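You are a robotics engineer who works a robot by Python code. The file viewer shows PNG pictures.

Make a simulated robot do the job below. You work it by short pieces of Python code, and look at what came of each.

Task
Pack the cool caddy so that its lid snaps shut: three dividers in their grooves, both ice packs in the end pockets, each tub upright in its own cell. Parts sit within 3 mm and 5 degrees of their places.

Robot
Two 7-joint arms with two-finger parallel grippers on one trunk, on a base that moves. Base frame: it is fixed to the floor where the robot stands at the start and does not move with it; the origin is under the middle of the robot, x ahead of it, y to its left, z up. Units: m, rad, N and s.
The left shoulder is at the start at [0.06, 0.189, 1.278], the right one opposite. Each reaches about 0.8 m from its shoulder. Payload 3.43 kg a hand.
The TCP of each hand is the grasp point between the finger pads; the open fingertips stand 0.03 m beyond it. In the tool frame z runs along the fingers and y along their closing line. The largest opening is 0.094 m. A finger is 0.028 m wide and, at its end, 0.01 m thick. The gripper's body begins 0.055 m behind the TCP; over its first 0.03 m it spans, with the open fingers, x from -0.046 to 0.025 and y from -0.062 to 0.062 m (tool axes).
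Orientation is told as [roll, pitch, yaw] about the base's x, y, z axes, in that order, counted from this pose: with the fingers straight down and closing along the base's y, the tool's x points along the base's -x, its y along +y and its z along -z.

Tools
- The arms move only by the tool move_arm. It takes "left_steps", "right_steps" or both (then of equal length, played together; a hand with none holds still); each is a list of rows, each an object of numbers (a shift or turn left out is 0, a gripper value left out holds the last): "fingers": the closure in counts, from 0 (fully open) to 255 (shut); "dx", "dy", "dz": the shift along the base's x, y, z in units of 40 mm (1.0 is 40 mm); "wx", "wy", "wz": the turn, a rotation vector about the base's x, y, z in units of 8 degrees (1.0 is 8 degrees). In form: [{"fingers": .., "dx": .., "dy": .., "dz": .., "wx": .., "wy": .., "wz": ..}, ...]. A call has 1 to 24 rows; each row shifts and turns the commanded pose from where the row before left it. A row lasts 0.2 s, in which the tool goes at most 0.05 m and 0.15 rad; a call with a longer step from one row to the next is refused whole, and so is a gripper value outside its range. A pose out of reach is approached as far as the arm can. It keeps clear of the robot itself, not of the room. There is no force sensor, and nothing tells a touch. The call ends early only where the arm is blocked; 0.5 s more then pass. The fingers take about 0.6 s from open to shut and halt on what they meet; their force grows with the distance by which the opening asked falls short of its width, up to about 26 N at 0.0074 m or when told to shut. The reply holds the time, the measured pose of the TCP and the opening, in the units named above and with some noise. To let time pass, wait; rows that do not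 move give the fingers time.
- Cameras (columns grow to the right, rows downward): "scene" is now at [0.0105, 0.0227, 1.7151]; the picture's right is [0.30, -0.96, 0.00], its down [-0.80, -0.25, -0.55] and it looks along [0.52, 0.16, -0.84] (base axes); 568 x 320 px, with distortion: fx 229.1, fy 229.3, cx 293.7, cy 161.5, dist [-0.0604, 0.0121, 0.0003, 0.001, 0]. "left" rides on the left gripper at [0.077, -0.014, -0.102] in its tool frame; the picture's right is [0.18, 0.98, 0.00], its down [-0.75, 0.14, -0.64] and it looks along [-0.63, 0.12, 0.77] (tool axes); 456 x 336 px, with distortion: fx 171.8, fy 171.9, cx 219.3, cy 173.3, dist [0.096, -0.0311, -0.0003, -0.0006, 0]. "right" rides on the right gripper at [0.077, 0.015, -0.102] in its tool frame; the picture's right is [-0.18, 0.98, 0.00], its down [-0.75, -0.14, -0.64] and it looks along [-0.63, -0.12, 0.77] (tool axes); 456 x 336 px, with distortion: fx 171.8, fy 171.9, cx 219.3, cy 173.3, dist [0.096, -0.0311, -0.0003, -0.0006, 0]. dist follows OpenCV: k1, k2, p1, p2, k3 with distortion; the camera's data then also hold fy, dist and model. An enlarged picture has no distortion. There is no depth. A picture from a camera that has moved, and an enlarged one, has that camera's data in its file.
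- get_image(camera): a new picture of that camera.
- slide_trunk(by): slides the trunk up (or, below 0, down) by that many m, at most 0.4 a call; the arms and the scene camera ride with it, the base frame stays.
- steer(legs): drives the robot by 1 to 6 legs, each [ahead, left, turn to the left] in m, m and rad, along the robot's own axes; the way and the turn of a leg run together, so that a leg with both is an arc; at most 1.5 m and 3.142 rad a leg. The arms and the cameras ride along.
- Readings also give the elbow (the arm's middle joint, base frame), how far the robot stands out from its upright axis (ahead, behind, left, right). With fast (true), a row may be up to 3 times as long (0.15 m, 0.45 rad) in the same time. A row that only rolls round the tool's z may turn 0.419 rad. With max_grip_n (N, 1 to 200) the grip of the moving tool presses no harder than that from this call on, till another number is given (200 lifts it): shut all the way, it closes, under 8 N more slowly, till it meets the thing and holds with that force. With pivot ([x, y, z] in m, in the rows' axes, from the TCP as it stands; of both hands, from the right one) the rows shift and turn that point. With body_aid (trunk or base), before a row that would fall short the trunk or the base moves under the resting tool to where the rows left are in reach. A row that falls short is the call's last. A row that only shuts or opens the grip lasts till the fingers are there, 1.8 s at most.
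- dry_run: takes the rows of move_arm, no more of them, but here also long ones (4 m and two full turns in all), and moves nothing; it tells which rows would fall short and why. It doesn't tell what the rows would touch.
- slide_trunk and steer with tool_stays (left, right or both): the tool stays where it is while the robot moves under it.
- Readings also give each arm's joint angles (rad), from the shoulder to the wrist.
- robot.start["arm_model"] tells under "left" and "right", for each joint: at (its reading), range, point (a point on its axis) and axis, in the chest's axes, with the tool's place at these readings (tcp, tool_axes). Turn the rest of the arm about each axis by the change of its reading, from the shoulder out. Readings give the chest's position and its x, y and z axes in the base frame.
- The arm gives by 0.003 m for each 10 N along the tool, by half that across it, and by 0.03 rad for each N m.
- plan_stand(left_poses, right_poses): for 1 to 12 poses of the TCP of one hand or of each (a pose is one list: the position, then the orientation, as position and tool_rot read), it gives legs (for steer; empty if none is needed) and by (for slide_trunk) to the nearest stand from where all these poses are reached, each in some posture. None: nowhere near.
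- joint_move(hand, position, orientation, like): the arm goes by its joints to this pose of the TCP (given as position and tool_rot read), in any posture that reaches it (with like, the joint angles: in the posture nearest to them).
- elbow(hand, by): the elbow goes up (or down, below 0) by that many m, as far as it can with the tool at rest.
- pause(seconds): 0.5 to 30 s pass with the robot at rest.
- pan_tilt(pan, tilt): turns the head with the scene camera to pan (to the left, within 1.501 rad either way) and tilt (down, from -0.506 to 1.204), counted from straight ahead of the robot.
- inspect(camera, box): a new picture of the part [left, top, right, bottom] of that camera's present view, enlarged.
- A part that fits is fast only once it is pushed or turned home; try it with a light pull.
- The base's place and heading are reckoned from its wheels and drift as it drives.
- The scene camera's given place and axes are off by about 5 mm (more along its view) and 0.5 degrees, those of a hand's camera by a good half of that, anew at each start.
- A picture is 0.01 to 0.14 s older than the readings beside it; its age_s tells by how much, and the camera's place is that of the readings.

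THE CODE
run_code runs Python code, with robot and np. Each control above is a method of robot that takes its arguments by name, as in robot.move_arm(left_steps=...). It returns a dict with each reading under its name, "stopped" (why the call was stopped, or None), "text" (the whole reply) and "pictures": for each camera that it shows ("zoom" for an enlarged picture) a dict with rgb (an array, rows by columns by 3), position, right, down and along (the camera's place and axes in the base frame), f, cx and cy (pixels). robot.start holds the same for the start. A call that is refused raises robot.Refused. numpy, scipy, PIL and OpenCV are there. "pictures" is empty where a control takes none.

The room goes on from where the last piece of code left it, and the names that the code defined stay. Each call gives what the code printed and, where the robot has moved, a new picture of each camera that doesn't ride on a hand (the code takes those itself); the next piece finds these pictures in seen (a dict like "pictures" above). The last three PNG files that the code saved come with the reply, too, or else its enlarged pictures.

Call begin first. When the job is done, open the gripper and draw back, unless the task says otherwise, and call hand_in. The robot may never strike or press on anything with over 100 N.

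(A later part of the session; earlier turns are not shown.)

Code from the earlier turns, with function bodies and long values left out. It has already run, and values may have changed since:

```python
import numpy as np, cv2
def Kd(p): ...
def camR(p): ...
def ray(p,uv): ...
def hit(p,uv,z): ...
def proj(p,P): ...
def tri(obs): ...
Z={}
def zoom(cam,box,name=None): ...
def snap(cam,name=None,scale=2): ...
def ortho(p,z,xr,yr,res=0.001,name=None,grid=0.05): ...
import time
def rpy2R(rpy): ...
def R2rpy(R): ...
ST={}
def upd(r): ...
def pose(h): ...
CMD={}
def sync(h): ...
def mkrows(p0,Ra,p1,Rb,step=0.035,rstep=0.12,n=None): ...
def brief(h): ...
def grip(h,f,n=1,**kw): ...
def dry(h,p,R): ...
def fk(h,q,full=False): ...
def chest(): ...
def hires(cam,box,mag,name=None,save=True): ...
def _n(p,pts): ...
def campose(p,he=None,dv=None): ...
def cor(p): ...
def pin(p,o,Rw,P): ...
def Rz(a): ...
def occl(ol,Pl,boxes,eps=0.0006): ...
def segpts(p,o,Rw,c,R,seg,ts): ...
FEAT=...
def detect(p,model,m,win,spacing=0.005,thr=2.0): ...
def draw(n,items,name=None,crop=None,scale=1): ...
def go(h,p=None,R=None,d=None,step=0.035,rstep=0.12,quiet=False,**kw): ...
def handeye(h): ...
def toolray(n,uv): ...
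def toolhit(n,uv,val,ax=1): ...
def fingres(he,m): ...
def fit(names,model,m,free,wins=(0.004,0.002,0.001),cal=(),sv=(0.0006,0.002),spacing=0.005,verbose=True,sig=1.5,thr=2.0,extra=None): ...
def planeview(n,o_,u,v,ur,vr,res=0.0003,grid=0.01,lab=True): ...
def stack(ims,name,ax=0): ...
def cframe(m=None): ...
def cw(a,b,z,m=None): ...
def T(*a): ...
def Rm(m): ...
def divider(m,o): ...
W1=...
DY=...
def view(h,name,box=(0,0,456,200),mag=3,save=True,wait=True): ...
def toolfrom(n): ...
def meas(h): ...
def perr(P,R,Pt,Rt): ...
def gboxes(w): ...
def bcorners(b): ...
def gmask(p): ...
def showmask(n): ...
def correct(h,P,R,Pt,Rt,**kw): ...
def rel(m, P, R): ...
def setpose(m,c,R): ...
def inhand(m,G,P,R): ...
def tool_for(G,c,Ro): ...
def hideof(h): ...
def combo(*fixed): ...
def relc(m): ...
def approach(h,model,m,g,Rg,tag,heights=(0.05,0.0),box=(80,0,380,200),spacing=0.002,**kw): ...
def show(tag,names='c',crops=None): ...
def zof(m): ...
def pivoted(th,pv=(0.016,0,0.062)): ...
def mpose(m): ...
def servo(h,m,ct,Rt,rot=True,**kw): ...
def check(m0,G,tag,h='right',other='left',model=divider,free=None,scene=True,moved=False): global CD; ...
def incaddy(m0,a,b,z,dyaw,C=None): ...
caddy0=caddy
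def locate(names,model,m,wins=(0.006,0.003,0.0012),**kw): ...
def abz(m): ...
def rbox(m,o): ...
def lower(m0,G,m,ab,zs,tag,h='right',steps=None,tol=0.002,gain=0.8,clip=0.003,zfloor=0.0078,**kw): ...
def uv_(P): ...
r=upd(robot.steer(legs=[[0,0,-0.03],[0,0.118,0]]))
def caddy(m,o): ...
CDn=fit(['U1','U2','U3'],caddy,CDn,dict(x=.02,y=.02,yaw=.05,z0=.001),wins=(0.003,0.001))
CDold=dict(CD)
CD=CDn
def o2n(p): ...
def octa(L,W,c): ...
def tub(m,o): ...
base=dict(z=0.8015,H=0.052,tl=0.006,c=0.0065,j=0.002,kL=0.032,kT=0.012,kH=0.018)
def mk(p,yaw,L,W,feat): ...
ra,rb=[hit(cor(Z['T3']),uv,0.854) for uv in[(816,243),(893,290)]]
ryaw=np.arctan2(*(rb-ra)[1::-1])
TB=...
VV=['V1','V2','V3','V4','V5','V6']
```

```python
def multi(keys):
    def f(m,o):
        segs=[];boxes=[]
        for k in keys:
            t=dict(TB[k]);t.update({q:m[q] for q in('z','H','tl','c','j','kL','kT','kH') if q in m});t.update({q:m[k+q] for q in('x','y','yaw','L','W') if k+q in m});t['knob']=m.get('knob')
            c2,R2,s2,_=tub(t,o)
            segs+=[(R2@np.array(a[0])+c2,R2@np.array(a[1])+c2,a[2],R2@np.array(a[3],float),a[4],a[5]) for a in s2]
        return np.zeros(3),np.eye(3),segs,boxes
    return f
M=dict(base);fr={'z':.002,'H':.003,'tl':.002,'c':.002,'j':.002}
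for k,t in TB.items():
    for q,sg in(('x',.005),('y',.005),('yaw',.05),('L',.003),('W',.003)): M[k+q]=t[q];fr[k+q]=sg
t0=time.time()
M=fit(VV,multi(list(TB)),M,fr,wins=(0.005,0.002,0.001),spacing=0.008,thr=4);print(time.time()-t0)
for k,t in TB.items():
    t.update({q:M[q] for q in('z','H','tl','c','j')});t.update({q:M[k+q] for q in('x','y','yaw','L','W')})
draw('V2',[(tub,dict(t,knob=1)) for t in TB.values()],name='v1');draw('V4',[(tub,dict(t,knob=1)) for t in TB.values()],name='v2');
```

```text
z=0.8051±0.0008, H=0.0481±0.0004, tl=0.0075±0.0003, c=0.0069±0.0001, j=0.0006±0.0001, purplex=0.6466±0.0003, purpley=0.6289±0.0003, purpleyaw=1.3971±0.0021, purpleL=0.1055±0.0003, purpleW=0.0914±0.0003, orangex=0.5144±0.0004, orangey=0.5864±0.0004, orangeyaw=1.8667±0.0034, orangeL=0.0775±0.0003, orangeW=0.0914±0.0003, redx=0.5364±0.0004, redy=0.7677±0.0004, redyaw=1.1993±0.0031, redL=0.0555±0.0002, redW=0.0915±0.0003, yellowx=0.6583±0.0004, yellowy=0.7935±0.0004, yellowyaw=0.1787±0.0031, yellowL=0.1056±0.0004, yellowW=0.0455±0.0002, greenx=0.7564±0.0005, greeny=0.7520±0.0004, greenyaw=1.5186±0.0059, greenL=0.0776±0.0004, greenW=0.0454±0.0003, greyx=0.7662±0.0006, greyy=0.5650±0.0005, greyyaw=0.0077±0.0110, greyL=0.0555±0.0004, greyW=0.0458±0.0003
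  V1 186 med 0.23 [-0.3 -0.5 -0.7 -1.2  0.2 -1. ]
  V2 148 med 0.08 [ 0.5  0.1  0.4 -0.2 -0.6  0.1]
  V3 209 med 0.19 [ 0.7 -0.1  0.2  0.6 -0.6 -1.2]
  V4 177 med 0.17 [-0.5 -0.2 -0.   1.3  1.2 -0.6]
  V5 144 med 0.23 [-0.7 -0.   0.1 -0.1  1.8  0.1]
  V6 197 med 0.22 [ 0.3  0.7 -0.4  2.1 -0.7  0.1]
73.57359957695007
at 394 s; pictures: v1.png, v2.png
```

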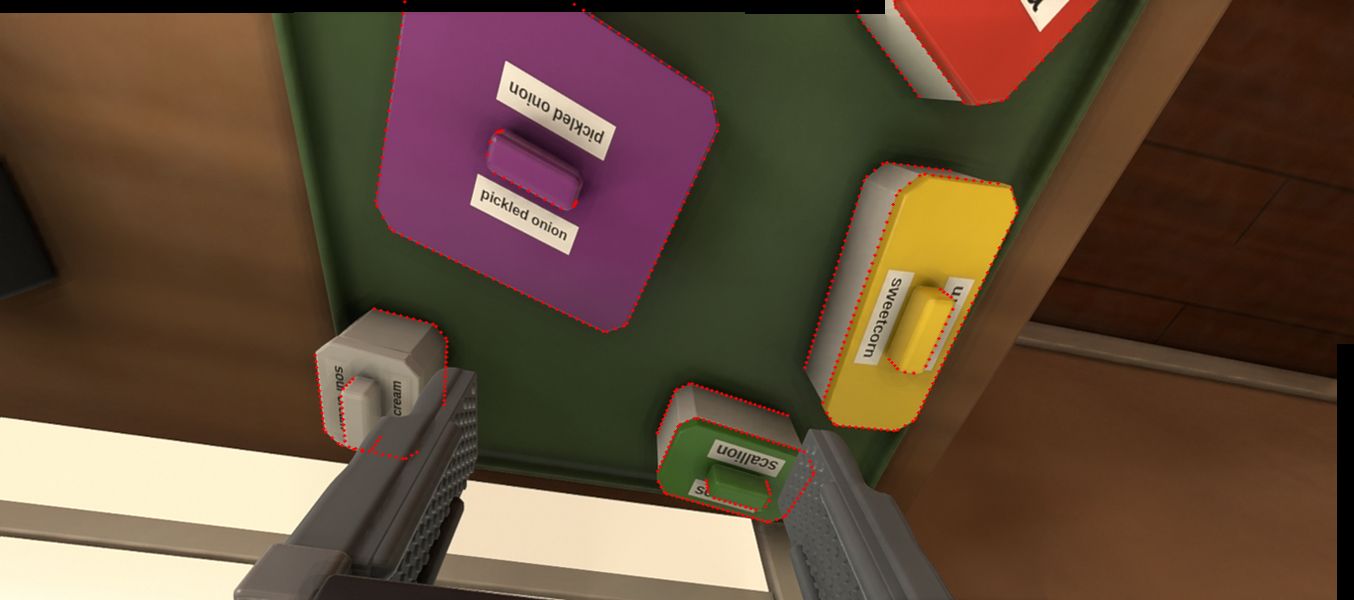

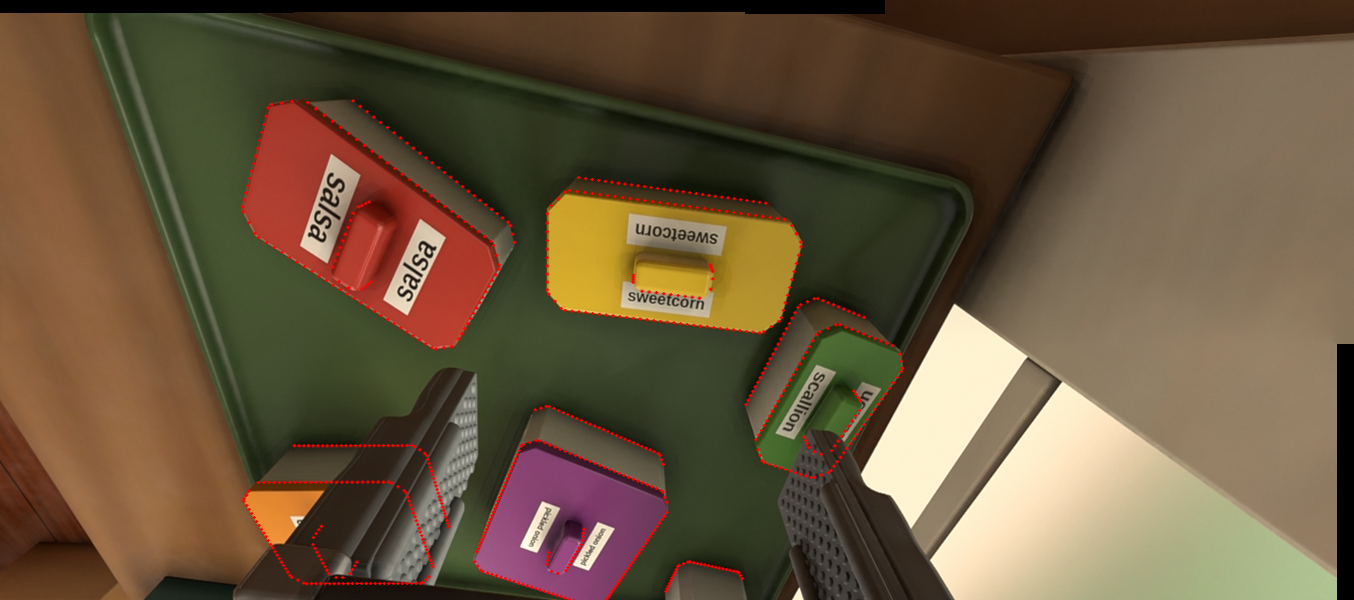

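```python
print([uv_(hit(cor(Z['V4']),uv,0.797)) for uv in[(1075,78),(965,290)]],[uv_(hit(cor(Z['V3']),uv,0.797)) for uv in[(5,22),(380,415)]])
for t in TB.values(): t.update(z=0.8048,H=0.0482,j=0.0005)
CELL=dict(purple=(0.0273,-0.0753),orange=(0.0273,0.025),red=(0.0273,0.1004),yellow=(-0.0502,-0.0753),green=(-0.0502,0.025),grey=(-0.0502,0.1004))
def tubgrip(k,flip=False,tilt=0.):
    t=TB[k];R=Rz(t['yaw']+(np.pi if flip else 0))@rpy2R([0,tilt,0]);tip=np.array([t['x'],t['y'],t['z']+t['H']+0.003+abs(tilt)*0.014])
    return tip+[0,0,0.007]-R[:,2]*0.023,R
grip('left',170)
g,Rg=tubgrip('orange',True)
go('left',g+[0,0,0.08],Rg)
P,R=approach('left',tub,TB['orange'],g,Rg,'P',heights=(0.045,0.02),thr=4)
```

```text
[array([0.904, 0.81 , 0.797]), array([0.907, 0.72 , 0.797])] [array([0.905, 0.33 , 0.797]), array([0.907, 0.535, 0.797])]
left width 0.031 None
left p=[0.5163 0.5856 0.966 ] rpy=[ 0.003  0.001 -1.271] w=0.031 q=[1.189, 0.22, 0.581, 2.007, -0.007, 0.332, -0.995] err [ 1.9 -0.8  0. ] [ 0.002 -0.003  0.004]
_d=0.0000±1.0000
  P0 140 med 0.19 [ 0.5 -0.6  0.5  0.4 -0.9 -1.2]
at 0.045 (array([ 1.1, -1.6,  0.3]), array([ 1.5, -0.4,  2.6]))
left p=[0.5132 0.5856 0.9062] rpy=[ 0.     0.002 -1.272] w=0.031 q=[1.192, 0.346, 0.663, 1.944, -0.007, 0.188, -0.998] err [-0.1 -2.4  0.5] [0.003 0.    0.005]
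_d=0.0000±1.0000
  P1 134 med 0.31 [ 0.  -0.9 -0.7  1.4  1.2 -1.5]
at 0.02 (array([-0.1,  0.3,  1. ]), array([1.6, 0.3, 2.2]))
at 400 s; pictures: scene, v.png
```

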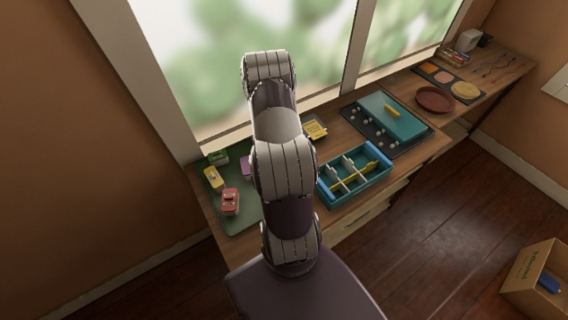

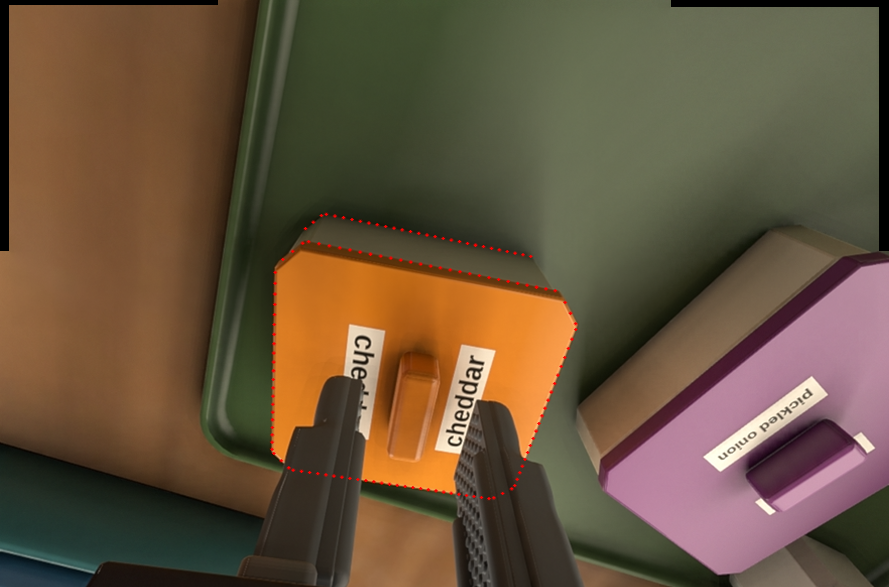

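```python
TF=dict(x=.002,y=.002,z=.002,yaw=.02,pitch=.02,roll=.01)
def tubhide(m):
    c,R=mpose(m);return [bcorners(((-m['L']/2-.002,-m['W']/2-.002,-.002),(m['L']/2+.002,m['W']/2+.002,m['H']+.002)))@R.T+c]
def pick(k,g,P,R,back=(0,0)):
    t=TB[k]
    correct('left',P,R,g+[0,0,0.02],R,step=0.005,quiet=True);go('left',d=[0,0,-0.02],step=0.007)
    w=grip('left',255)
    assert 0.008<w<0.015
    P,R=meas('left');G=rel(t,P,R)
    go('left',d=[0,0,0.015],step=0.005,quiet=True)
    go('left',d=[back[0],back[1],0.075],step=0.015,quiet=True)
    view('left','P2',box=(80,0,380,200),save=False);P,R=toolfrom('P2')
    m=fit(['P2'],tub,inhand(t,G,P,R),TF,wins=(0.003,0.0015,0.001),sv=None,spacing=0.002,thr=4)
    G=rel(m,P,R);print(G);return G
def tcheck(k,G,tag='X',moved=False,fitit=True):
    global CD
    p=view('left',tag,save=False);P,R=toolfrom(tag);p['hide']=tubhide(inhand(TB[k],G,P,R))
    if moved: CD=fit([tag],caddy,CD,dict(x=.001,y=.001,yaw=.003),wins=(0.005,0.002,0.001),verbose=False);print('caddy',np.round([CD['x'],CD['y'],CD['yaw']],4))
    else: locate([tag],caddy,CD,wins=(0.005,0.002,0.001),verbose=False)
    P,R=toolfrom(tag);m=inhand(TB[k],G,P,R);print('pred',relc(m),'tool-cmd',perr(P,R,*CMD['left']),'dv',np.round(p['dv']*1000,1))
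    if fitit:
        p['hide']=[];p.pop('_I');m2=fit([tag],tub,dict(m,bottom=zof(m)>0.055),TF,wins=(0.002,0.001),sv=None,spacing=0.002,thr=4,verbose=False);print('fit ',relc(m2))
        return m,m2
    return m,m
def hover(k,G,yaw,via=None):
    Ro=Rz(yaw);Pt,Rt=tool_for(G,cw(*CELL[k],0.0835),Ro)
    if via is not None: go('left',via,Rt,quiet=True,step=0.03)
    go('left',[Pt[0],Pt[1],max(0.976,Pt[2])],Rt,quiet=True,step=0.03)
    go('left',Pt,Rt,step=0.012)
G=pick('orange',g,P,R)
hover('orange',G,CD['yaw']+np.pi/2)
m,m2=tcheck('orange',G);draw('X',[(tub,m2),(caddy,CD)],name='v');
```

```text
left p=[0.5156 0.5871 0.886 ] rpy=[ 0.     0.002 -1.272] w=0.031 q=[1.192, 0.408, 0.691, 1.904, -0.009, 0.14, -0.997] err [ 2.2 -0.7  1.4] [0.003 0.    0.005]
left width 0.0113 None
x=0.5144±0.0003, y=0.5864±0.0002, z=0.8950±0.0002, yaw=1.8655±0.0027, pitch=0.0074±0.0034, roll=0.0038±0.0067
  P2 117 med 0.05 [0. 0. 0. 0. 0. 0.]
(array([-0.    , -0.0001,  0.0808]), array([[ 1.    ,  0.0029,  0.0025],
       [ 0.0029, -1.    , -0.0032],
       [ 0.0025,  0.0032, -1.    ]]))
left p=[0.4716 0.3202 0.9648] rpy=[-0.003 -0.001 -1.479] w=0.0113 q=[0.499, 0.538, 0.412, 1.567, 0.007, 0.627, -0.524] err [ 0.4 -1.3  3.7] [-0.003 -0.001  0.   ]
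pred a=27.4 b=24.1 z=85.5 mm; dyaw=1.6 pitch=2.6 roll=-0.4 mrad tool-cmd (array([ 0.1, -0.7,  2. ]), array([-2.5, -0.6,  1.6])) dv [ 0.5 -0.1  0.2  0.1 -1.3  0.9]
fit  a=27.1 b=23.9 z=84.5 mm; dyaw=2.7 pitch=0.1 roll=-0.7 mrad
at 410 s; pictures: scene, v.png
```

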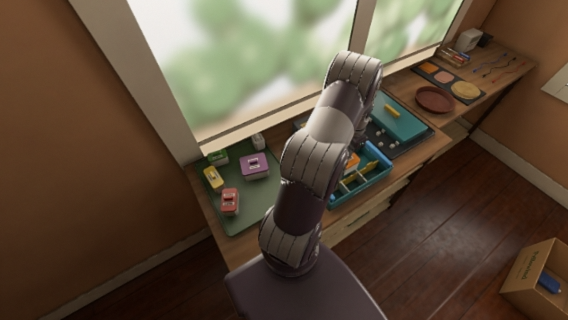

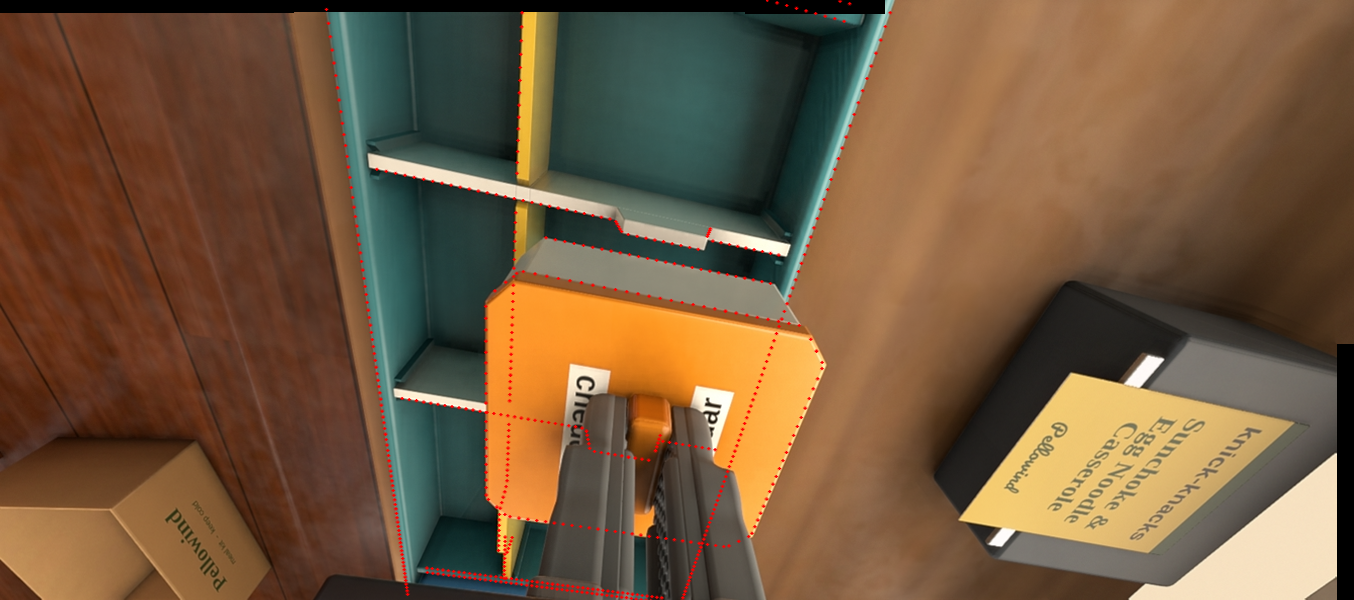

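```python
def tlower(k,G,m,zs=(0.079,0.062,0.050,0.030,0.011),tol=0.0028):
    for zt in zs:
        e=np.array([*CELL[k],zt])-abz(m);c,ea,eb,ez=cframe()
        lat=0.8*np.clip(e[0],-.003,.003)*ea+0.8*np.clip(e[1],-.003,.003)*eb
        if np.linalg.norm(lat)>0.001: go('left',d=lat,step=0.002,quiet=True);lat=0*lat
        go('left',d=lat+e[2]*ez,step=0.003,quiet=True)
        m,m2=tcheck(k,G)
        if max(zof(m),zof(m2))>zt+tol or abs(m2['pitch'])>0.03 or abs(m2['roll'])>0.03: print('NOT FOLLOWING');return m,m2,False
    return m,m2,True
m,m2,ok=tlower('orange',G,m)
draw('X',[(tub,dict(m2,bottom=False))],name='v',crop=(300,100,1000,600));
```

```text
pred a=28.8 b=24.9 z=78.5 mm; dyaw=1.5 pitch=3.1 roll=1.4 mrad tool-cmd (array([ 1.7, -0.4,  1.5]), array([-3.3,  1.1,  1.5])) dv [ 0.2 -0.4  0.6 -0.2 -0.5  1.8]
fit  a=28.5 b=24.7 z=77.5 mm; dyaw=2.2 pitch=0.8 roll=2.4 mrad
pred a=27.1 b=24.4 z=62.2 mm; dyaw=1.7 pitch=3.4 roll=-0.3 mrad tool-cmd (array([ 1.1, -1. ,  1.7]), array([-3.4, -0.6,  1.7])) dv [ 0.5 -0.   0.6  0.2 -1.1  1.1]
fit  a=26.7 b=24.2 z=61.2 mm; dyaw=2.4 pitch=1.4 roll=2.0 mrad
pred a=27.6 b=24.9 z=50.2 mm; dyaw=2.0 pitch=2.7 roll=1.6 mrad tool-cmd (array([ 1.6, -1. ,  1.8]), array([-2.8,  1.3,  2. ])) dv [ 0.6 -0.4 -0.7  0.1 -1.8  1.6]
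fit  a=27.2 b=24.6 z=49.3 mm; dyaw=2.4 pitch=3.4 roll=4.2 mrad
pred a=26.8 b=25.5 z=29.5 mm; dyaw=1.7 pitch=2.7 roll=0.2 mrad tool-cmd (array([ 0.9, -0.6,  1.3]), array([-2.7,  0. ,  1.7])) dv [ 0.1  0.4  0.6  0.5 -0.4  0.7]
fit  a=26.5 b=24.8 z=28.3 mm; dyaw=1.7 pitch=7.1 roll=4.6 mrad
pred a=27.7 b=25.0 z=11.6 mm; dyaw=2.5 pitch=2.6 roll=2.1 mrad tool-cmd (array([ 1.6, -0.6,  1.9]), array([-2.8,  1.8,  2.5])) dv [ 0.3 -0.6  0.5 -0.4 -1.5  0.2]
fit  a=27.9 b=25.3 z=11.9 mm; dyaw=2.4 pitch=-6.6 roll=0.6 mrad
at 420 s; pictures: scene, v.png
```

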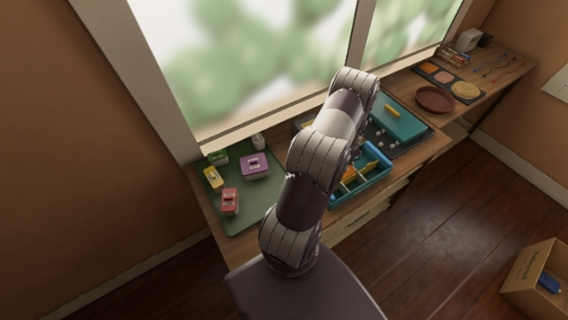

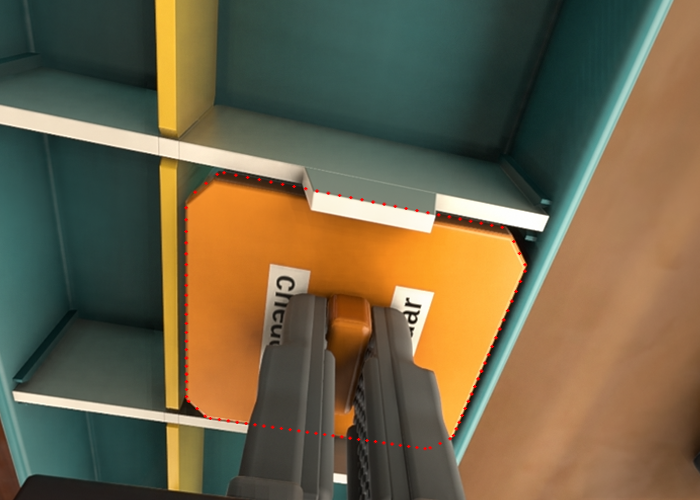

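```python
DONE={}
def setdown(k,G,m,opening=195):
    go('left',d=[0,0,0.0078-zof(m)-0.0012],step=0.0012,quiet=True)
    m,m2=tcheck(k,G)
    grip('left',opening)
    go('left',d=[0,0,0.025],step=0.008,quiet=True);go('left',d=[0,0,0.06],step=0.02,quiet=True)
    view('left','X2',save=False);locate(['X2'],caddy,CD,wins=(0.005,0.002,0.001),verbose=False)
    t=fit(['X2'],tub,dict(m2,bottom=False,z=CD['z0']+0.0078,pitch=0,roll=0),dict(x=.002,y=.002,z=.001,yaw=.02),wins=(0.002,0.001),sv=None,spacing=0.002,thr=4,verbose=False)
    print(k,'placed',relc(t),'target',CELL[k]);DONE[k]=t;draw('X2',[(tub,t)],name='v0',crop=(250,0,1050,600))
setdown('orange',G,m)
go('left',[0.50,0.58,0.98],quiet=True)
grip('left',170)
g,Rg=tubgrip('red',True)
go('left',g+[0,0,0.08],Rg)
P,R=approach('left',tub,TB['red'],g,Rg,'P',heights=(0.045,0.02),thr=4)
```

```text
left p=[0.4718 0.3216 0.8875] rpy=[-0.001 -0.005 -1.479] w=0.0113 q=[0.501, 0.698, 0.476, 1.496, 0.009, 0.468, -0.527] err [ 1.7 -0.7  5.2] [-0.007 -0.003  0.   ]
pred a=27.8 b=24.9 z=9.2 mm; dyaw=2.4 pitch=5.9 roll=-1.7 mrad tool-cmd (array([ 1.3, -0.5,  4.5]), array([-5.7, -2.3,  2.4])) dv [ 0.  -0.  -0.7  0.7 -0.6  0.6]
fit  a=28.1 b=24.4 z=9.0 mm; dyaw=-1.2 pitch=-14.2 roll=-10.4 mrad
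left width 0.0227 None
orange placed a=27.9 b=25.3 z=9.7 mm; dyaw=2.8 pitch=0.0 roll=0.0 mrad target (0.0273, 0.025)
left width 0.0317 None
left p=[0.539  0.7671 0.9695] rpy=[ 0.    -0.004 -1.94 ] w=0.0317 q=[1.785, 0.257, 0.552, 1.904, 0.005, 0.433, -2.271] err [ 2.6 -0.6  3.5] [-0.004  0.001  0.002]
_d=0.0000±1.0000
  P0 135 med 0.24 [ 0.3 -0.7  0.5  0.2 -1.4  0.2]
at 0.045 (array([ 1. , -1.6,  2.5]), array([-3.7,  2.4,  3.8]))
left p=[0.5373 0.7692 0.9067] rpy=[-0.001  0.003 -1.949] w=0.0317 q=[1.789, 0.405, 0.635, 1.834, -0.012, 0.265, -2.265] err [ 1.9 -0.2  3.2] [-0.     0.002 -0.003]
_d=0.0000±1.0000
  P1 129 med 0.25 [ 0.   0.2  0.5  2.  -0.9 -0.4]
at 0.02 (array([1.2, 1.3, 0.2]), array([ 5.4, -2.3, -4.1]))
at 434 s; pictures: scene, v0.png, v.png
```

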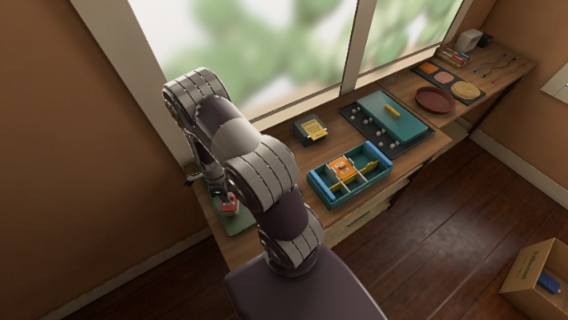

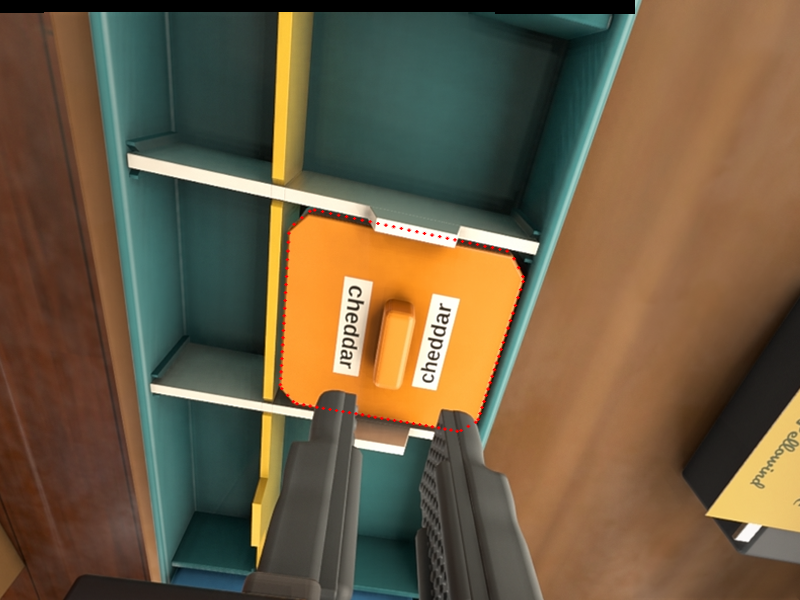

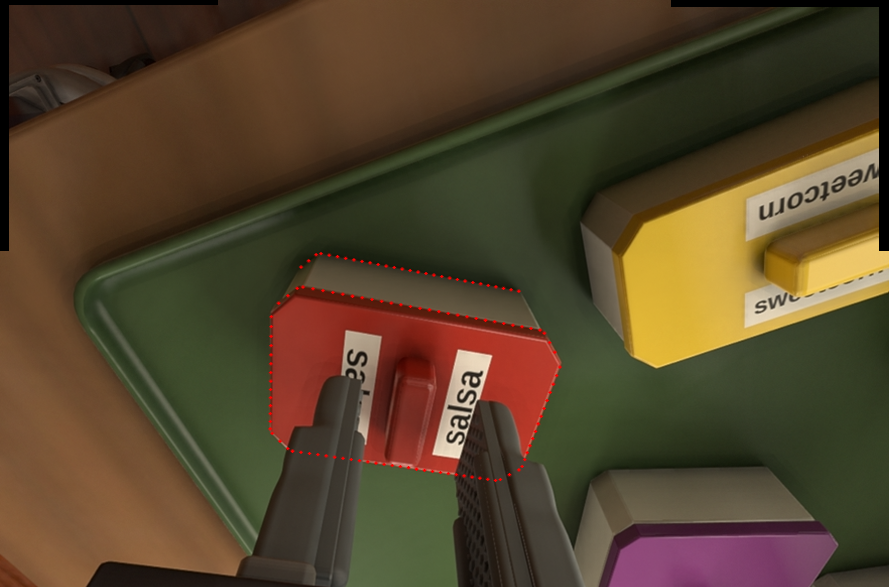

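```python
G=pick('red',g,P,R)
hover('red',G,CD['yaw']+np.pi/2,via=[0.51,0.56,0.98])
m,m2=tcheck('red',G,moved=True)
m,m2,ok=tlower('red',G,m)
draw('X',[(tub,dict(m2,bottom=False))],name='v',crop=(300,100,1000,600));
```

```text
left p=[0.5371 0.7677 0.8865] rpy=[ 0.     0.003 -1.947] w=0.0317 q=[1.787, 0.457, 0.661, 1.805, -0.016, 0.216, -2.26] err [ 2.8 -0.4  3.2] [-0.001  0.001 -0.001]
left width 0.0114 None
x=0.5357±0.0002, y=0.7676±0.0002, z=0.8965±0.0002, yaw=1.1945±0.0032, pitch=0.0070±0.0025, roll=-0.0001±0.0069
  P2 125 med 0.03 [0. 0. 0. 0. 0. 0.]
(array([-0.0005, -0.    ,  0.0802]), array([[ 0.9999, -0.0009,  0.0107],
       [-0.0009, -1.    , -0.0022],
       [ 0.0107,  0.0022, -0.9999]]))
left p=[0.5121 0.5604 0.9857] rpy=[-0.001  0.007 -1.481] w=0.0114 q=[1.1, 0.154, 0.564, 1.993, -0.016, 0.435, -1.108] err [2.1 0.4 5.7] [-0.004 -0.002  0.002]
left p=[0.4666 0.3948 0.964 ] rpy=[-0.001  0.009 -1.481] w=0.0114 q=[0.606, 0.353, 0.529, 1.773, -0.009, 0.494, -0.62] err [ 2.2 -1.6  3.6] [-0.002 -0.001  0.002]
caddy [0.446  0.2942 0.088 ]
pred a=30.1 b=99.7 z=84.8 mm; dyaw=2.2 pitch=3.1 roll=-1.6 mrad tool-cmd (array([ 3. , -0.3,  1.3]), array([-3. , -1.9,  1.3])) dv [-0.1  0.   0.8 -2.7  0.7  0.3]
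fit  a=29.9 b=99.6 z=84.4 mm; dyaw=0.4 pitch=1.7 roll=-2.1 mrad
pred a=27.3 b=100.5 z=79.8 mm; dyaw=2.7 pitch=2.8 roll=-2.7 mrad tool-cmd (array([ 2.3, -0.1,  2. ]), array([-2.5, -2.9,  1.8])) dv [ 0.4 -0.1  0.3 -2.1 -0.8 -0.9]
fit  a=26.9 b=100.3 z=78.9 mm; dyaw=1.4 pitch=1.1 roll=-3.3 mrad
pred a=26.8 b=100.0 z=62.8 mm; dyaw=1.7 pitch=0.5 roll=-1.9 mrad tool-cmd (array([ 1.9, -0.8,  2.8]), array([-0.4, -1.9,  0.8])) dv [-0.2  0.2 -0.6  0.9  0.6 -0.1]
fit  a=26.6 b=99.8 z=62.2 mm; dyaw=0.2 pitch=-0.0 roll=-2.9 mrad
pred a=27.4 b=100.7 z=49.2 mm; dyaw=2.0 pitch=3.9 roll=-1.8 mrad tool-cmd (array([ 2.1, -0.1,  2. ]), array([-3.7, -2.1,  1.1])) dv [ 0.2 -0.9  0.2 -1.7 -0.1  1.3]
fit  a=27.2 b=101.3 z=49.0 mm; dyaw=-0.8 pitch=-9.2 roll=-0.9 mrad
pred a=27.7 b=100.9 z=30.8 mm; dyaw=1.9 pitch=0.5 roll=-3.4 mrad tool-cmd (array([2.3, 0.1, 2.8]), array([-0.2, -3.4,  1. ])) dv [ 0.3 -0.5 -0.9 -0.5 -0.8 -0.2]
fit  a=27.6 b=101.3 z=30.5 mm; dyaw=-0.5 pitch=-8.9 roll=-2.5 mrad
pred a=28.1 b=99.4 z=11.2 mm; dyaw=2.0 pitch=0.9 roll=-3.4 mrad tool-cmd (array([ 3.1, -1. ,  3. ]), array([-0.6, -3.4,  1.1])) dv [ 0.2 -0.  -0.2  0.8 -0.1  0.3]
fit  a=28.0 b=99.7 z=11.3 mm; dyaw=-0.2 pitch=-4.2 roll=-1.6 mrad
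at 455 s; pictures: scene, v.png
```

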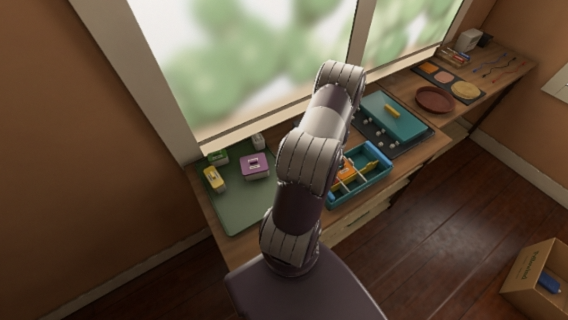

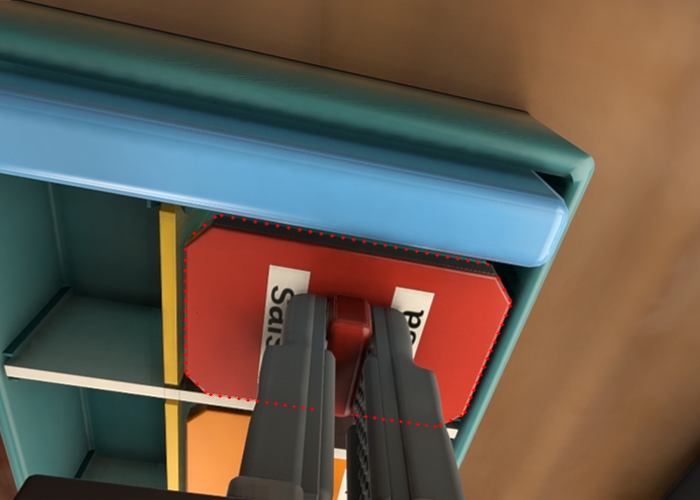

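```python
def setdown(k,G,m,opening=195):
    c,ea,eb,ez=cframe();e=np.array([*CELL[k],0])-abz(m)
    go('left',d=0.5*(e[0]*ea+e[1]*eb)+[0,0,0.0078-zof(m)],step=0.0012,quiet=True)
    m,m2=tcheck(k,G)
    grip('left',opening)
    go('left',d=[0,0,0.025],step=0.008,quiet=True);go('left',d=[0,0,0.06],step=0.02,quiet=True)
    view('left','X2',save=False);locate(['X2'],caddy,CD,wins=(0.005,0.002,0.001),verbose=False)
    t=fit(['X2'],tub,dict(m2,bottom=False,z=CD['z0']+0.009,pitch=0,roll=0),dict(x=.002,y=.002,z=.001,yaw=.02),wins=(0.002,0.001),sv=None,spacing=0.002,thr=4,verbose=False)
    print(k,'placed',relc(t),'target',CELL[k]);DONE[k]=t;draw('X2',[(tub,t)],name='v0',crop=(250,0,1050,600))
    P,R=meas('left');CMD['left']=(P,CMD['left'][1])
setdown('red',G,m)
grip('left',170)
g,Rg=tubgrip('purple',True)
go('left',g+[0,0,0.09],Rg)
P,R=approach('left',tub,TB['purple'],g,Rg,'P',heights=(0.045,0.02),thr=4)
```

```text
left p=[0.4641 0.3948 0.8861] rpy=[ 0.001  0.006 -1.483] w=0.0114 q=[0.6, 0.531, 0.613, 1.689, -0.009, 0.314, -0.614] err [ 2.4 -2.   4.4] [-0.004 -0.004 -0.   ]
pred a=27.4 b=99.3 z=8.9 mm; dyaw=2.6 pitch=6.9 roll=-3.4 mrad tool-cmd (array([ 2.8, -1.1,  4.1]), array([-6.6, -4. ,  1.7])) dv [-0.1 -0.5  1.4 -1.4  0.3 -0.1]
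fit  a=27.2 b=99.6 z=9.0 mm; dyaw=4.8 pitch=5.0 roll=2.4 mrad
left width 0.0224 None
left p=[0.4635 0.3968 0.9715] rpy=[-0.007  0.01  -1.482] w=0.0224 q=[0.604, 0.328, 0.522, 1.785, 0.0, 0.518, -0.628] err [ 1.8 -0.   4.8] [-0.001  0.005  0.001]
red placed a=27.0 b=99.4 z=9.3 mm; dyaw=-1.5 pitch=0.0 roll=0.0 mrad target (0.0273, 0.1004)
left width 0.0315 None
left p=[0.6458 0.6272 0.9731] rpy=[-0.004 -0.003 -1.741] w=0.0315 q=[1.374, 0.496, 0.435, 1.562, 0.003, 0.653, -1.662] err [-0.8 -1.7 -2.9] [-0.002  0.004  0.004]
_d=0.0000±1.0000
  P0 157 med 0.06 [ 0.2 -0.5 -0.4 -0.2 -0.7 -0.5]
at 0.045 (array([-0.3, -2. , -0.9]), array([-1.3,  3. ,  2.5]))
left p=[0.645  0.6308 0.9079] rpy=[ 0.004  0.002 -1.74 ] w=0.0315 q=[1.377, 0.628, 0.497, 1.51, -0.003, 0.503, -1.656] err [-1.9 -0.   1. ] [-0.    -0.001  0.007]
_d=0.0000±1.0000
  P1 157 med 0.22 [ 0.3 -0.3  0.7  1.4 -1.2  0.2]
at 0.02 (array([-0.8,  1.2,  1. ]), array([ 3.7, -6.1,  2.5]))
at 467 s; pictures: scene, v0.png, v.png
```

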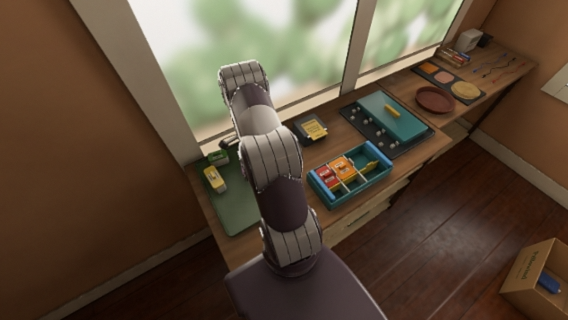

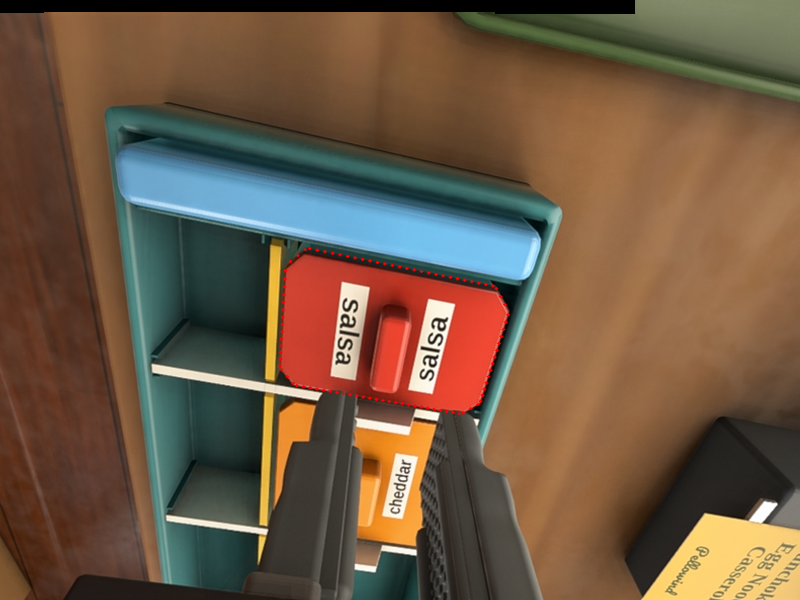

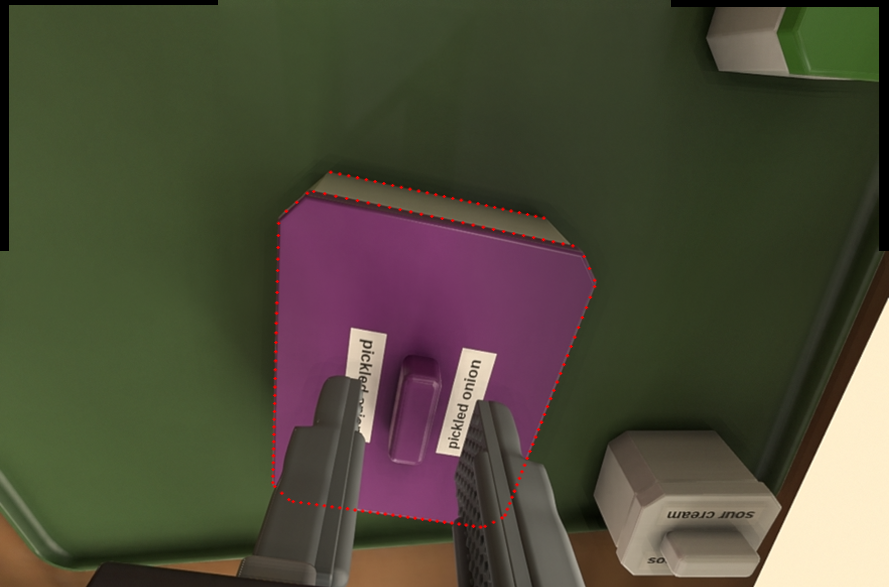

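```python
G=pick('purple',g,P,R)
Rc=CMD['left'][1]
r=upd(robot.slide_trunk(by=0.07));P,R=meas('left');CMD['left']=(P,Rc);print(ST['chest position'])
hover('purple',G,CD['yaw']+np.pi/2,via=[0.54,0.45,0.99])
m,m2=tcheck('purple',G,moved=True)
draw('X',[(tub,m2),(caddy,CD)],name='v');
```

```text
left p=[0.6482 0.6286 0.8865] rpy=[ 0.004  0.003 -1.74 ] w=0.0315 q=[1.375, 0.684, 0.51, 1.475, -0.005, 0.469, -1.653] err [ 0.5 -1.1  0.5] [ 0.001 -0.001  0.007]
left width 0.0119 None
x=0.6469±0.0003, y=0.6311±0.0001, z=0.8959±0.0002, yaw=1.3987±0.0018, pitch=0.0026±0.0020, roll=-0.0010±0.0084
  P2 155 med 0.03 [0. 0. 0. 0. 0. 0.]
(array([-0.0007, -0.0003,  0.0808]), array([[ 1.    ,  0.0009,  0.0066],
       [ 0.0009, -1.    ,  0.0008],
       [ 0.0066, -0.0008, -1.    ]]))
[0.0399, 0.702, 1.2376]
left p=[0.4798 0.2243 0.9601] rpy=[ 0.001  0.008 -1.482] w=0.012 q=[0.4, 0.969, 0.305, 1.115, -0.005, 0.756, -0.417] err [-0.2  2.5 -1. ] [ 0.001 -0.    -0.   ]
caddy [0.4461 0.2948 0.0894]
pred a=27.2 b=-72.4 z=82.3 mm; dyaw=0.8 pitch=-0.9 roll=1.9 mrad tool-cmd (array([-0. ,  3.4, -1.2]), array([0.8, 2. , 2.2])) dv [-0.  -0.2 -0.6 -0.4  0.  -0.6]
fit  a=26.9 b=-72.3 z=82.6 mm; dyaw=-1.3 pitch=-2.0 roll=5.3 mrad
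at 481 s; pictures: scene, v.png
```

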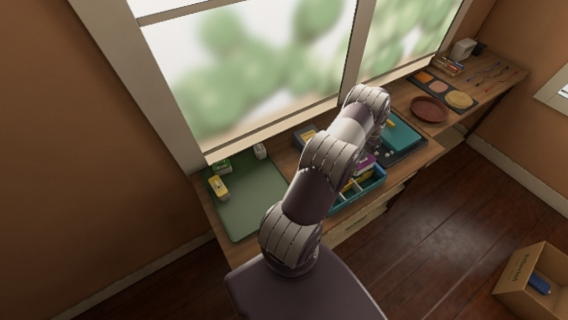

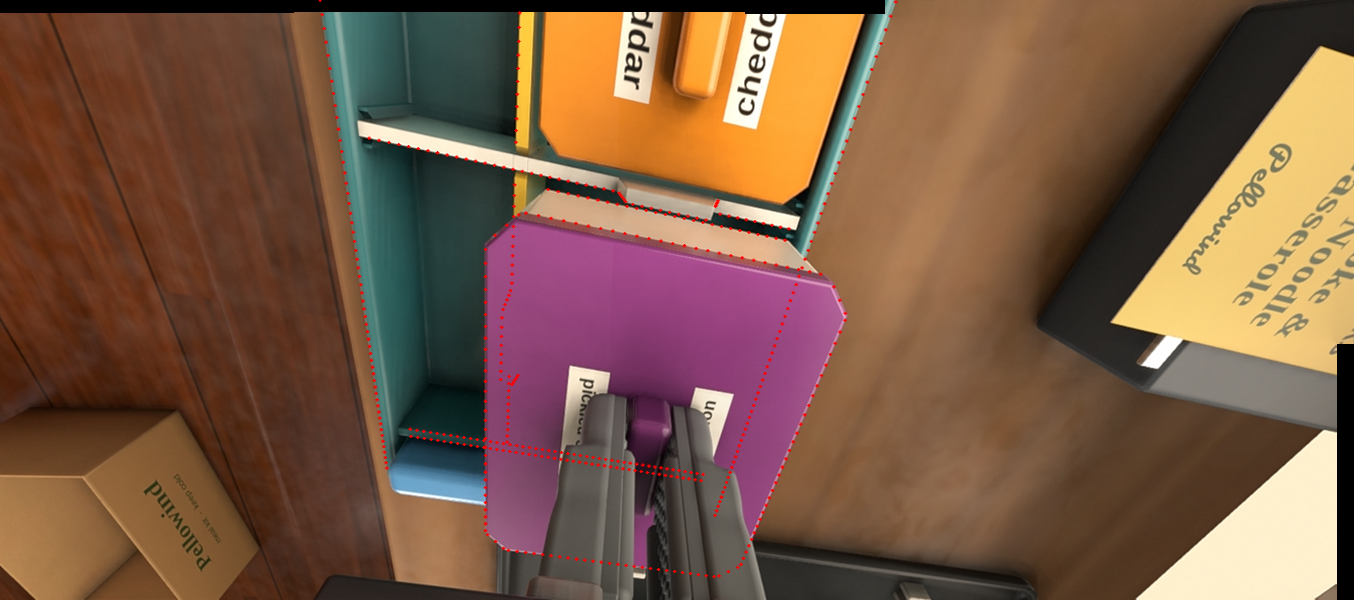

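```python
m,m2,ok=tlower('purple',G,m,zs=(0.080,0.070,0.061,0.050,0.030,0.0115))
if ok: setdown('purple',G,m)
else: draw('X',[(tub,dict(m2,bottom=False))],name='v',crop=(300,100,1000,600));
```

```text
pred a=27.8 b=-76.0 z=80.7 mm; dyaw=0.0 pitch=-1.5 roll=-0.2 mrad tool-cmd (array([ 0.4,  2.2, -0.5]), array([ 1.5, -0. ,  1.4])) dv [-0.1  0.7 -1.3  2.   0.3  2. ]
fit  a=27.6 b=-75.9 z=80.9 mm; dyaw=-2.0 pitch=-2.4 roll=2.9 mrad
pred a=27.4 b=-75.5 z=69.4 mm; dyaw=0.3 pitch=0.1 roll=0.5 mrad tool-cmd (array([ 0.5,  2.3, -1.1]), array([-0.2,  0.5,  1.7])) dv [ 0.1 -0.4 -0.8 -0.4  0.   1.2]
fit  a=27.2 b=-75.4 z=69.6 mm; dyaw=-1.8 pitch=-0.2 roll=4.4 mrad
pred a=27.3 b=-74.7 z=61.7 mm; dyaw=-0.2 pitch=-1.4 roll=-0.2 mrad tool-cmd (array([ 0.4,  2.8, -0.4]), array([ 1.4, -0.1,  1.2])) dv [0.1 1.1 0.3 1.6 0.4 0.7]
fit  a=27.0 b=-74.6 z=62.0 mm; dyaw=-2.4 pitch=-1.9 roll=4.1 mrad
pred a=26.9 b=-76.1 z=49.4 mm; dyaw=-0.1 pitch=-1.9 roll=-0.5 mrad tool-cmd (array([ 0.1,  1.7, -1. ]), array([ 2. , -0.4,  1.3])) dv [ 0.3  0.4  0.1 -0.2 -0.   0.2]
fit  a=26.6 b=-76.0 z=49.6 mm; dyaw=-3.4 pitch=-3.8 roll=4.5 mrad
pred a=27.1 b=-74.7 z=29.8 mm; dyaw=0.7 pitch=-1.4 roll=-0.6 mrad tool-cmd (array([-0.1,  2.5, -1.2]), array([ 1.5, -0.5,  2.1])) dv [ 0.8 -0.5 -0.3 -1.7 -0.6  1.1]
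fit  a=26.8 b=-76.0 z=30.1 mm; dyaw=-0.5 pitch=-5.6 roll=8.0 mrad
pred a=26.7 b=-75.2 z=11.9 mm; dyaw=0.9 pitch=-0.6 roll=0.8 mrad tool-cmd (array([-0.6,  2.5, -0.7]), array([0.5, 0.9, 2.3])) dv [ 0.2 -0.7 -0.3 -0.2  1.1  1.1]
fit  a=26.6 b=-76.5 z=12.1 mm; dyaw=1.1 pitch=-6.4 roll=7.7 mrad
pred a=27.0 b=-75.5 z=8.9 mm; dyaw=1.0 pitch=1.8 roll=-1.5 mrad tool-cmd (array([-0.7,  2.5,  0.3]), array([-1.6, -1.7,  2.4])) dv [ 1.   0.4 -0.1  0.   0.5  0.7]
fit  a=26.9 b=-76.7 z=9.0 mm; dyaw=1.2 pitch=-5.8 roll=5.7 mrad
left width 0.0218 None
purple placed a=27.1 b=-76.4 z=8.5 mm; dyaw=1.2 pitch=0.0 roll=0.0 mrad target (0.0273, -0.0753)
at 498 s; pictures: scene, v0.png
```

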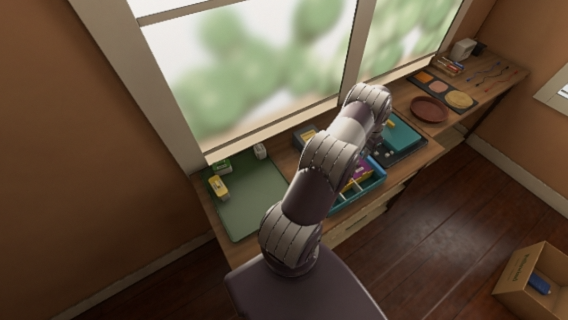

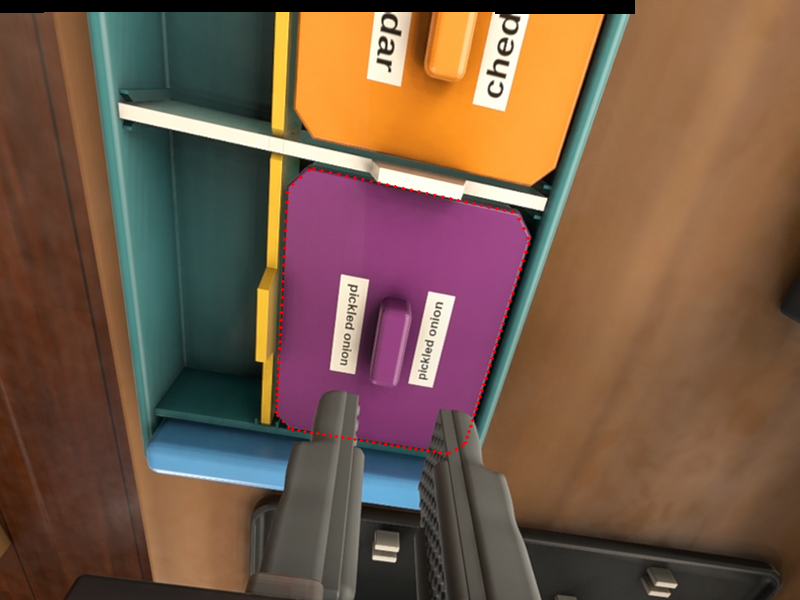

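```python
grip('left',170)
go('left',[0.55,0.52,0.98],[0,0,-0.7],quiet=True)
g,Rg=tubgrip('yellow',False)
go('left',g+[0,0,0.09],Rg)
P,R=approach('left',tub,TB['yellow'],g,Rg,'P',heights=(0.045,0.02),thr=4)
```

```text
left width 0.0318 None
left p=[0.6589 0.7914 0.9769] rpy=[0.001 0.002 0.18 ] w=0.0318 q=[1.751, 0.716, 0.45, 1.382, -0.005, 0.592, -0.108] err [ 0.6 -2.1  0.9] [0.001 0.002 0.001]
_d=0.0000±1.0000
  P0 122 med 0.25 [ 0.5 -0.1 -0.8 -0.9  0.4 -0.5]
at 0.045 (array([-0.3, -0.8, -0.5]), array([1.1, 2.6, 1.3]))
left p=[0.6582 0.7953 0.9079] rpy=[-0.004 -0.004  0.182] w=0.0318 q=[1.761, 0.887, 0.48, 1.283, 0.007, 0.487, -0.127] err [-0.3  0.9  1.4] [-0.002 -0.002  0.005]
_d=0.0000±1.0000
  P1 97 med 0.25 [ 0.6  0.4 -0.3  0.2  0.1  0.6]
at 0.02 (array([0. , 1.4, 0.6]), array([-3.5, -6. ,  0.9]))
at 507 s; pictures: scene, v.png
```

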